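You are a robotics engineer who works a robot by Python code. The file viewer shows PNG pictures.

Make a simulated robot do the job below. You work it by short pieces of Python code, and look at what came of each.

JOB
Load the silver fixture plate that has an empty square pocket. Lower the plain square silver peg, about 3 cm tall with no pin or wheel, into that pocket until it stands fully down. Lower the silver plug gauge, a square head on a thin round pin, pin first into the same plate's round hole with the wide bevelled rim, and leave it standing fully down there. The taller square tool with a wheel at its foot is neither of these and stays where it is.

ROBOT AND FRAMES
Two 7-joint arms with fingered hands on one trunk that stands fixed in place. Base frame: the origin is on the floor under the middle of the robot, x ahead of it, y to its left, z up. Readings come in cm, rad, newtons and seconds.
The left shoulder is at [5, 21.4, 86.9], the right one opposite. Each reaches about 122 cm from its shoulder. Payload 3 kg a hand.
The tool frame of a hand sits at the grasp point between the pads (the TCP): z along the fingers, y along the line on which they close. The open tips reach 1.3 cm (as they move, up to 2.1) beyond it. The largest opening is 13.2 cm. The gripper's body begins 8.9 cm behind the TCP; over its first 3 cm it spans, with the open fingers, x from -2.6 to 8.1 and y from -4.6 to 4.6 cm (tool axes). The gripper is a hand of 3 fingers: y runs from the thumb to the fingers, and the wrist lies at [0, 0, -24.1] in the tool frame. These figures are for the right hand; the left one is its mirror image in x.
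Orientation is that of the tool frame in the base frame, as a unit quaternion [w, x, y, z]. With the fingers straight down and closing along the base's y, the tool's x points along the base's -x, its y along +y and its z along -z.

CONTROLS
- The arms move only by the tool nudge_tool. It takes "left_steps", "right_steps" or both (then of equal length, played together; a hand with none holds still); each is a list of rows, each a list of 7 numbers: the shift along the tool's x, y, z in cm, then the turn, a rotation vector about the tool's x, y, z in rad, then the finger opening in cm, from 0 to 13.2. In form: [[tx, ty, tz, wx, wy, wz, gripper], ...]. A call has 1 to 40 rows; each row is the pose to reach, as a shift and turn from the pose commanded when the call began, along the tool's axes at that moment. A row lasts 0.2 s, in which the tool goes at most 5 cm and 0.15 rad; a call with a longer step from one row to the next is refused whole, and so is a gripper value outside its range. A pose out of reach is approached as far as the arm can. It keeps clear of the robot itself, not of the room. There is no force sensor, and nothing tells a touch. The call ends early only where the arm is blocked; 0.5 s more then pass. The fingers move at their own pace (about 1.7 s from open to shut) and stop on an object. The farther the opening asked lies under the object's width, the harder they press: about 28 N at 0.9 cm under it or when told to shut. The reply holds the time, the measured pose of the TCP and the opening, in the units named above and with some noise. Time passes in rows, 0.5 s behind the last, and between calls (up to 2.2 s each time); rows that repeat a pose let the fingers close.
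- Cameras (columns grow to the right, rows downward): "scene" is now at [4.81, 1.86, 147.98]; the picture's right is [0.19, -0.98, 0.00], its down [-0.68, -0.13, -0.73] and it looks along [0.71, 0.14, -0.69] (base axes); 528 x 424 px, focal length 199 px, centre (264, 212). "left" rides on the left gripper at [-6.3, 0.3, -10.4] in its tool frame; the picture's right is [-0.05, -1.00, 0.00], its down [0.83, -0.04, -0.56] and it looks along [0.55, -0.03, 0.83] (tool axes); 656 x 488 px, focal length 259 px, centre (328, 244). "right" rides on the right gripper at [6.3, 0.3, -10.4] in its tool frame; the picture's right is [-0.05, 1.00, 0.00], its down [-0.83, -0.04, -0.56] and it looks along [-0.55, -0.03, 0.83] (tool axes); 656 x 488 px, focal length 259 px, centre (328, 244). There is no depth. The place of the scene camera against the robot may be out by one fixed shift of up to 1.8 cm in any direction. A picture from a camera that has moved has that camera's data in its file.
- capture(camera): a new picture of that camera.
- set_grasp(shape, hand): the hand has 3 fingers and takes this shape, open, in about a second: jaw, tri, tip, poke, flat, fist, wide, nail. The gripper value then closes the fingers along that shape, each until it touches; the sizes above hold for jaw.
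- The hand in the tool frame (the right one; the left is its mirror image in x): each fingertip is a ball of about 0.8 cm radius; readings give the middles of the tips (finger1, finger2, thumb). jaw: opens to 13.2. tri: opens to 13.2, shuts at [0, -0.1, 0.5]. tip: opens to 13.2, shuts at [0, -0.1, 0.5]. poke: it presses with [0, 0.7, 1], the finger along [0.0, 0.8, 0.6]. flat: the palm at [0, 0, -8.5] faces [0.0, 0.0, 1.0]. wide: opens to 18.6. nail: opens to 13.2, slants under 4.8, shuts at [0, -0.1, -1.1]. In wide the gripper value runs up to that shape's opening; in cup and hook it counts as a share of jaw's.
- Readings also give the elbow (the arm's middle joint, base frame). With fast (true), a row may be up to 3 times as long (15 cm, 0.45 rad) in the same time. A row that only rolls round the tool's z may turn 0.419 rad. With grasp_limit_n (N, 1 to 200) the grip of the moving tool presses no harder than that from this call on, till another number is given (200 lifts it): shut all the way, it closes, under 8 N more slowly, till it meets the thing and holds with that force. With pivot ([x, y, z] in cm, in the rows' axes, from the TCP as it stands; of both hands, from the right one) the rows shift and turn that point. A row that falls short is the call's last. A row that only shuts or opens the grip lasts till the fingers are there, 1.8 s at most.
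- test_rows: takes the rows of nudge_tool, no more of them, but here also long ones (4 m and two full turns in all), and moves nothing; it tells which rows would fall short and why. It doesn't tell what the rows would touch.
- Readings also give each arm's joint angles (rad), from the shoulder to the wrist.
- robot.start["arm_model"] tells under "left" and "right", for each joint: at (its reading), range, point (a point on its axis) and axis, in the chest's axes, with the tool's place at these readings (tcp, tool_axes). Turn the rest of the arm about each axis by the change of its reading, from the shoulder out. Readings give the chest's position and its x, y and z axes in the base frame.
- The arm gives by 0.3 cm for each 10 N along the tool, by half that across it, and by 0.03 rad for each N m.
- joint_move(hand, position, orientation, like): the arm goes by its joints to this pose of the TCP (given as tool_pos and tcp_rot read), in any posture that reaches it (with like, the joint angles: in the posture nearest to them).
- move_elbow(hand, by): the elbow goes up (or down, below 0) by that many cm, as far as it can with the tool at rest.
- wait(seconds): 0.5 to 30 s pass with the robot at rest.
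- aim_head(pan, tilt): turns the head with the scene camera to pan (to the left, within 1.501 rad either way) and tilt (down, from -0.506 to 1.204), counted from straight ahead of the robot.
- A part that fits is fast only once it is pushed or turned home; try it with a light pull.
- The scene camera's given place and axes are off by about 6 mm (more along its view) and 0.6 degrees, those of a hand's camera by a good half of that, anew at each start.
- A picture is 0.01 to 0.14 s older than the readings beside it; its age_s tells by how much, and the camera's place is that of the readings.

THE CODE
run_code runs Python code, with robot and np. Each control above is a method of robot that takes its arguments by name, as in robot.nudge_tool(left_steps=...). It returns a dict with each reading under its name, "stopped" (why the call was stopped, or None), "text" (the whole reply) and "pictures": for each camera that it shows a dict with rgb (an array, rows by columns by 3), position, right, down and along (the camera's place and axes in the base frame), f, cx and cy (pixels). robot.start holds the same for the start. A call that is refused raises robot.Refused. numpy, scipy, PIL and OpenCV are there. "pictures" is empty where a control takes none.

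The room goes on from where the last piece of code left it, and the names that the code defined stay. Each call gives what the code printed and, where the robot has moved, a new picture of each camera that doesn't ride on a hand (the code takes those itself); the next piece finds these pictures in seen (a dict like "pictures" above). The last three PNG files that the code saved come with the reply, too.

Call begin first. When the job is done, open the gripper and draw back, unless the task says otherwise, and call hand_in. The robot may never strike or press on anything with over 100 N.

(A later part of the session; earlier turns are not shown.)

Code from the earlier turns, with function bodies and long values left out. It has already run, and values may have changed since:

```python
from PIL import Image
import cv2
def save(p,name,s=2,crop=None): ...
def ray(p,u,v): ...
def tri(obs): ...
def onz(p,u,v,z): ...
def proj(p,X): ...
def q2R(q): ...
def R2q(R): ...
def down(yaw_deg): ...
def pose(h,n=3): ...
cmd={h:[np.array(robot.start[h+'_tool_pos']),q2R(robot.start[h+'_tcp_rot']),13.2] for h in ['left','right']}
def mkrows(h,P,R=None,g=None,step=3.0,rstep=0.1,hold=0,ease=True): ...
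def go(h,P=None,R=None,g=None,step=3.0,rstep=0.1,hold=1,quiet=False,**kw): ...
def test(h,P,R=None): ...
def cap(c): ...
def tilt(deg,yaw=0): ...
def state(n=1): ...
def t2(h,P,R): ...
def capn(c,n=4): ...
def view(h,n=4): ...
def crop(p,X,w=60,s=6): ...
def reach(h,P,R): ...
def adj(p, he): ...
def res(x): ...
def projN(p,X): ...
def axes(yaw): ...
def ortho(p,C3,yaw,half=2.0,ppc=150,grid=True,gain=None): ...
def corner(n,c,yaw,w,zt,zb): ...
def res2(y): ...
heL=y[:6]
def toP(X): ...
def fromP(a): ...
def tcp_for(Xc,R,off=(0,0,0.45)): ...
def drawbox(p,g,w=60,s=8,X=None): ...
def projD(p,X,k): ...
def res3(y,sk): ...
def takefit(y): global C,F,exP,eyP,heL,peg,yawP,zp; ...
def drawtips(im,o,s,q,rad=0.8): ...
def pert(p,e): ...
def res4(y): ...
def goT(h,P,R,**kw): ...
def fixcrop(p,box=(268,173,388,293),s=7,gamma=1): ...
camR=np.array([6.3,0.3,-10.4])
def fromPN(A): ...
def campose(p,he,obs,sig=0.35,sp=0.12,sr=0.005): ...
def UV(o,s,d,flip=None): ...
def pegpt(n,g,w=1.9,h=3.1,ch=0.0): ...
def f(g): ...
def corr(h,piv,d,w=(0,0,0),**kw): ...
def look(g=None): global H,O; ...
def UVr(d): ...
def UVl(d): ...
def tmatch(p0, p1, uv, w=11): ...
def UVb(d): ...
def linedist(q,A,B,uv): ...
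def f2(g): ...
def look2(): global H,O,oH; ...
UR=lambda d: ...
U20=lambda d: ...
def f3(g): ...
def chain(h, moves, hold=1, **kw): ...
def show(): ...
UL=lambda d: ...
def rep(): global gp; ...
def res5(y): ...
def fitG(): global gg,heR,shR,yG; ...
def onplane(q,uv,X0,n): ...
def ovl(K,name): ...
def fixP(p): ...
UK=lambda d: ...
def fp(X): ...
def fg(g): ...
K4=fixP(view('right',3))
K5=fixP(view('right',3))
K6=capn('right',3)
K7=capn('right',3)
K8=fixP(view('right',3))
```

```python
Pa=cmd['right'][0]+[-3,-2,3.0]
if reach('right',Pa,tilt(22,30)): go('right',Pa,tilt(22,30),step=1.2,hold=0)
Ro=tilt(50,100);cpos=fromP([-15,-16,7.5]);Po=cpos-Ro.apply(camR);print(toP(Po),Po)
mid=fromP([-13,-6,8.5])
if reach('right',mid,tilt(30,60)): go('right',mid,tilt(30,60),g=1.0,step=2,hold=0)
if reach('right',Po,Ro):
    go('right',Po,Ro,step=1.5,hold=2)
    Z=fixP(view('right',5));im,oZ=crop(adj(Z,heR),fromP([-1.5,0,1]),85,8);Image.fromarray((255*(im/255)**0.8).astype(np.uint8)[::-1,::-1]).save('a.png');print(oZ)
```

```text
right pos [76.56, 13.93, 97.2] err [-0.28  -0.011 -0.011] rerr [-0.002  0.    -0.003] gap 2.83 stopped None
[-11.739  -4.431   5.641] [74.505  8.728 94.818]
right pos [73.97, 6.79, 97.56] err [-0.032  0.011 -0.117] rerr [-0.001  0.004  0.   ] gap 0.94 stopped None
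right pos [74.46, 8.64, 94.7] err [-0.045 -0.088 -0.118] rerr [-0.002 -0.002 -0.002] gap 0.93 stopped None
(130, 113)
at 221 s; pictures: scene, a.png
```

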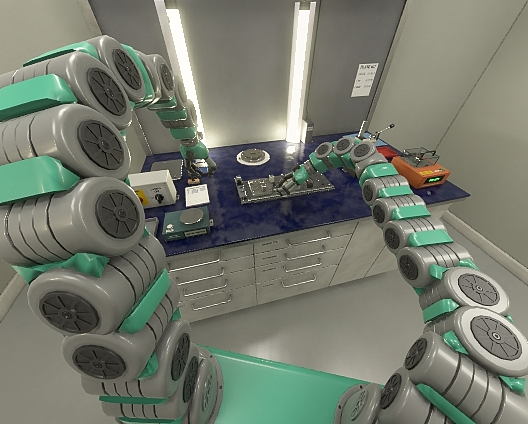

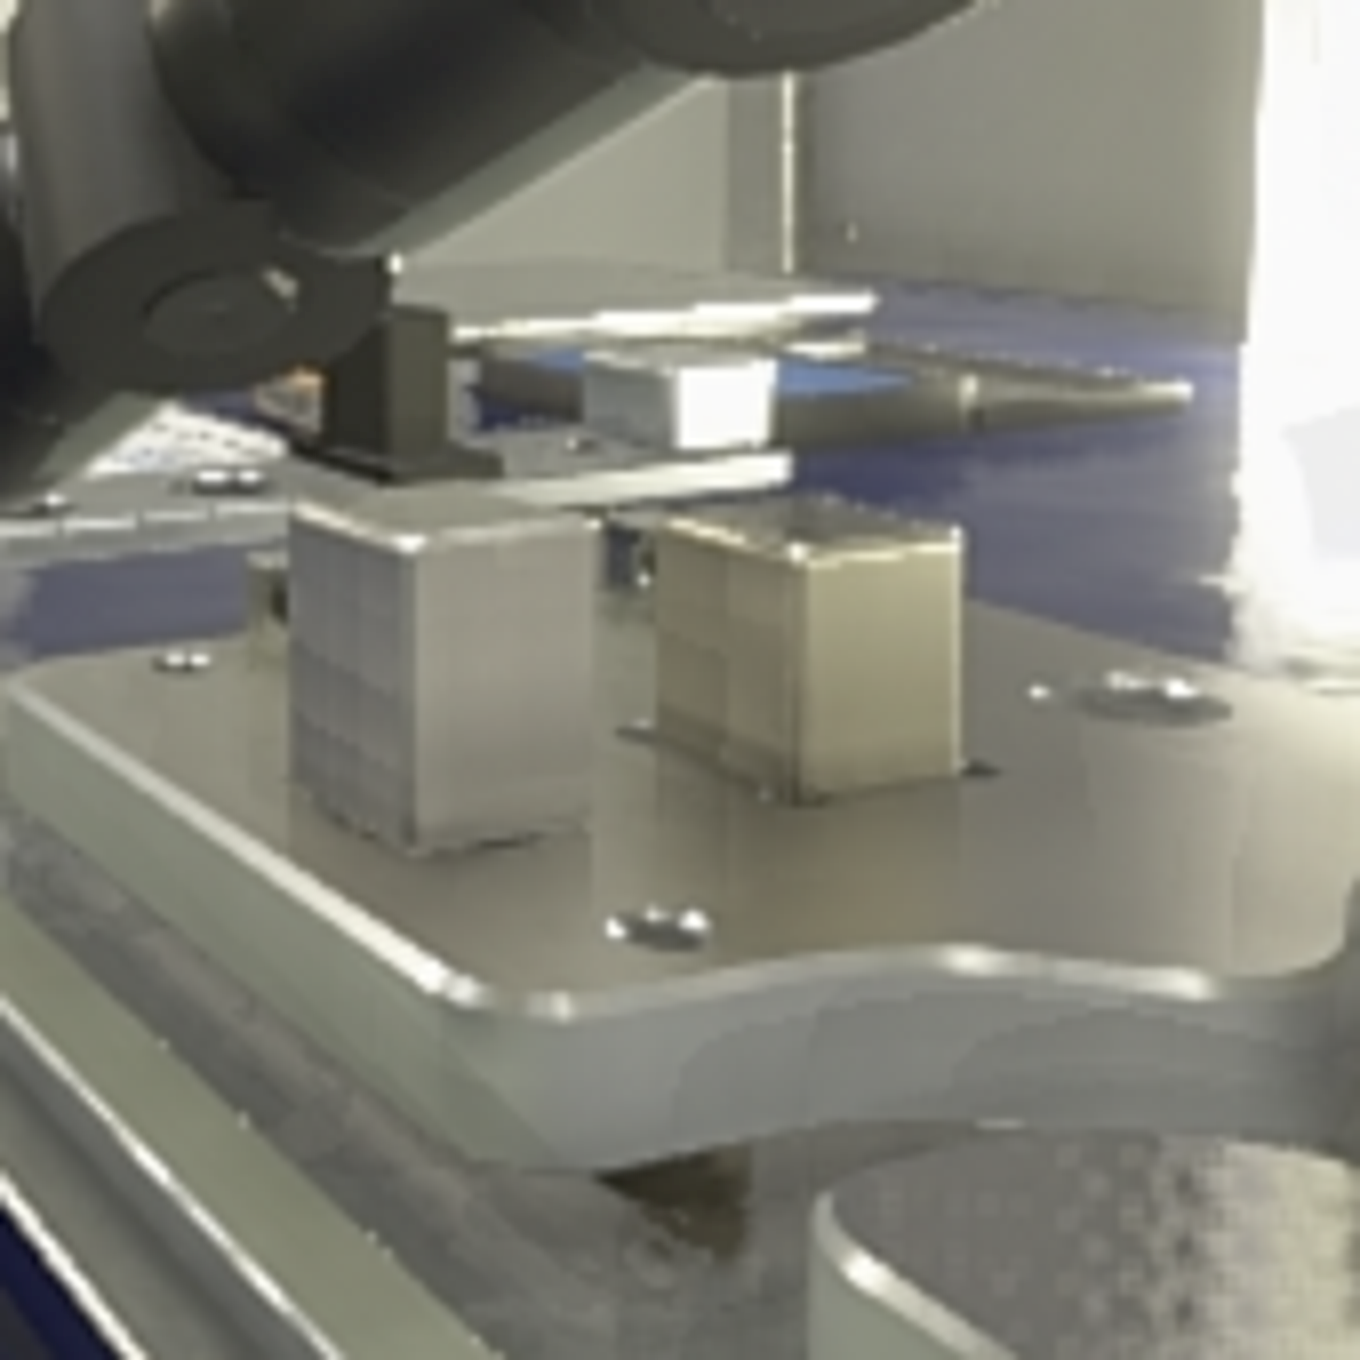

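```python
go('right',cmd['right'][0]+[-2,-3,7],step=2,hold=0)
if reach('right',[66,-8,108],tilt(10,25)): go('right',[66,-8,108],tilt(10,25),g=13.2,hold=3,grasp_limit_n=200)
if reach('left',[70,19,108],tilt(42,10)): go('left',[70,19,108],tilt(42,10),g=13.2,hold=3,grasp_limit_n=200)
Fv=view('left',3);q=adj(Fv,heL);im,o=crop(q,fromP([0,-1,1]),110,6);im=im.copy()
for a in [(2.531,-4.386,3.32),(3.094,-6.202,3.3),(1.253,-6.639,3.35),(0.818,-4.924,3.31)]:
    u=(proj(q,fromP(a))-o)*6;cv2.circle(im,(int(u[0]),int(u[1])),4,(255,0,0),-1)
Image.fromarray(im).save('a.png')
if reach('left',[58,30,112],tilt(5,0)): go('left',[58,30,112],tilt(5,0),hold=1)
if reach('right',[61,-17,110],tilt(3,0)): go('right',[61,-17,110],tilt(3,0),hold=1)
save(cap('scene'),'s.png',5,(140,120,460,260))
```

```text
right pos [72.34, 5.71, 101.9] err [-0.165 -0.018  0.082] rerr [-0.002 -0.002 -0.003] gap 0.93 stopped None
right pos [65.84, -7.94, 107.96] err [-0.16  0.06 -0.04] rerr [-0.002  0.002  0.   ] gap 13.08 stopped None
left pos [69.74, 18.89, 107.97] err [-0.26 -0.11 -0.03] rerr [-0.002  0.004  0.007] gap 13.18 stopped None
left pos [57.83, 30.04, 111.94] err [-0.17  0.04 -0.06] rerr [-0.006 -0.005  0.004] gap 13.18 stopped None
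right pos [60.89, -17.02, 109.93] err [-0.11 -0.02 -0.07] rerr [ 0.002  0.002 -0.002] gap 13.08 stopped None
at 234 s; pictures: scene, a.png, s.png
```

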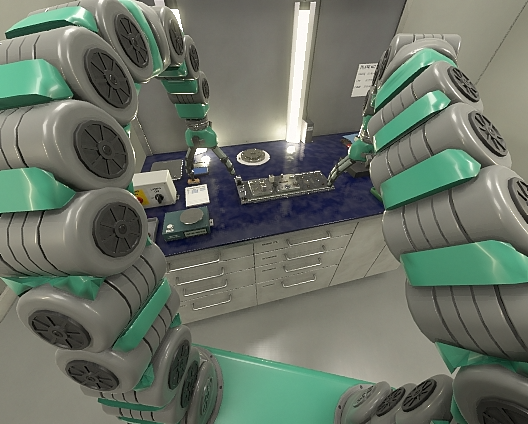

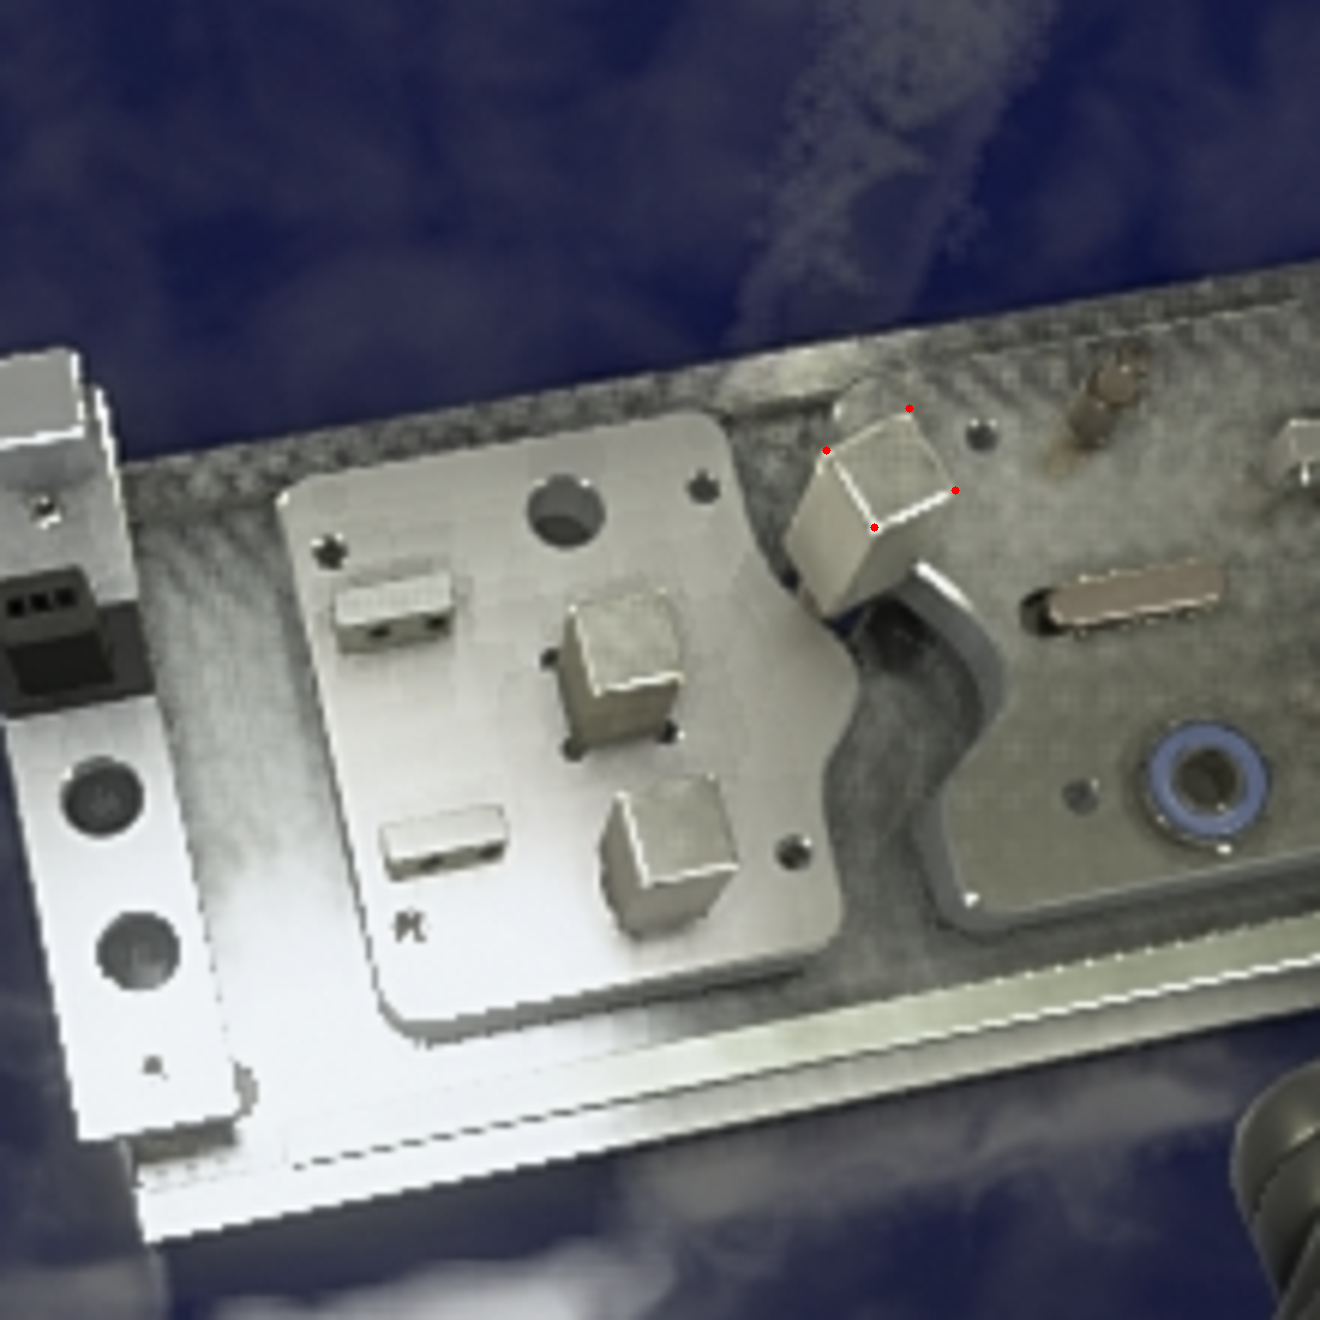

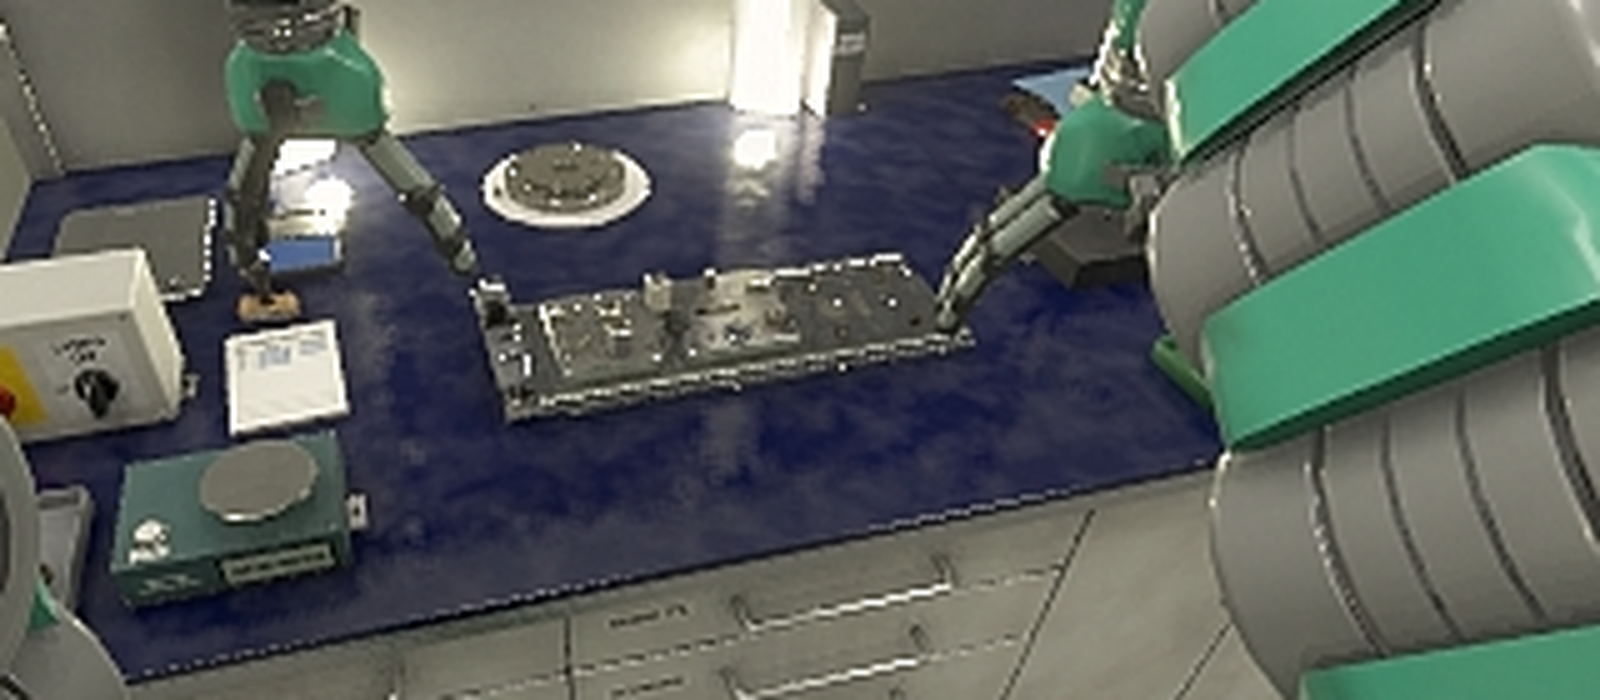

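Request:
hand_in()

```text
Handed in.
```

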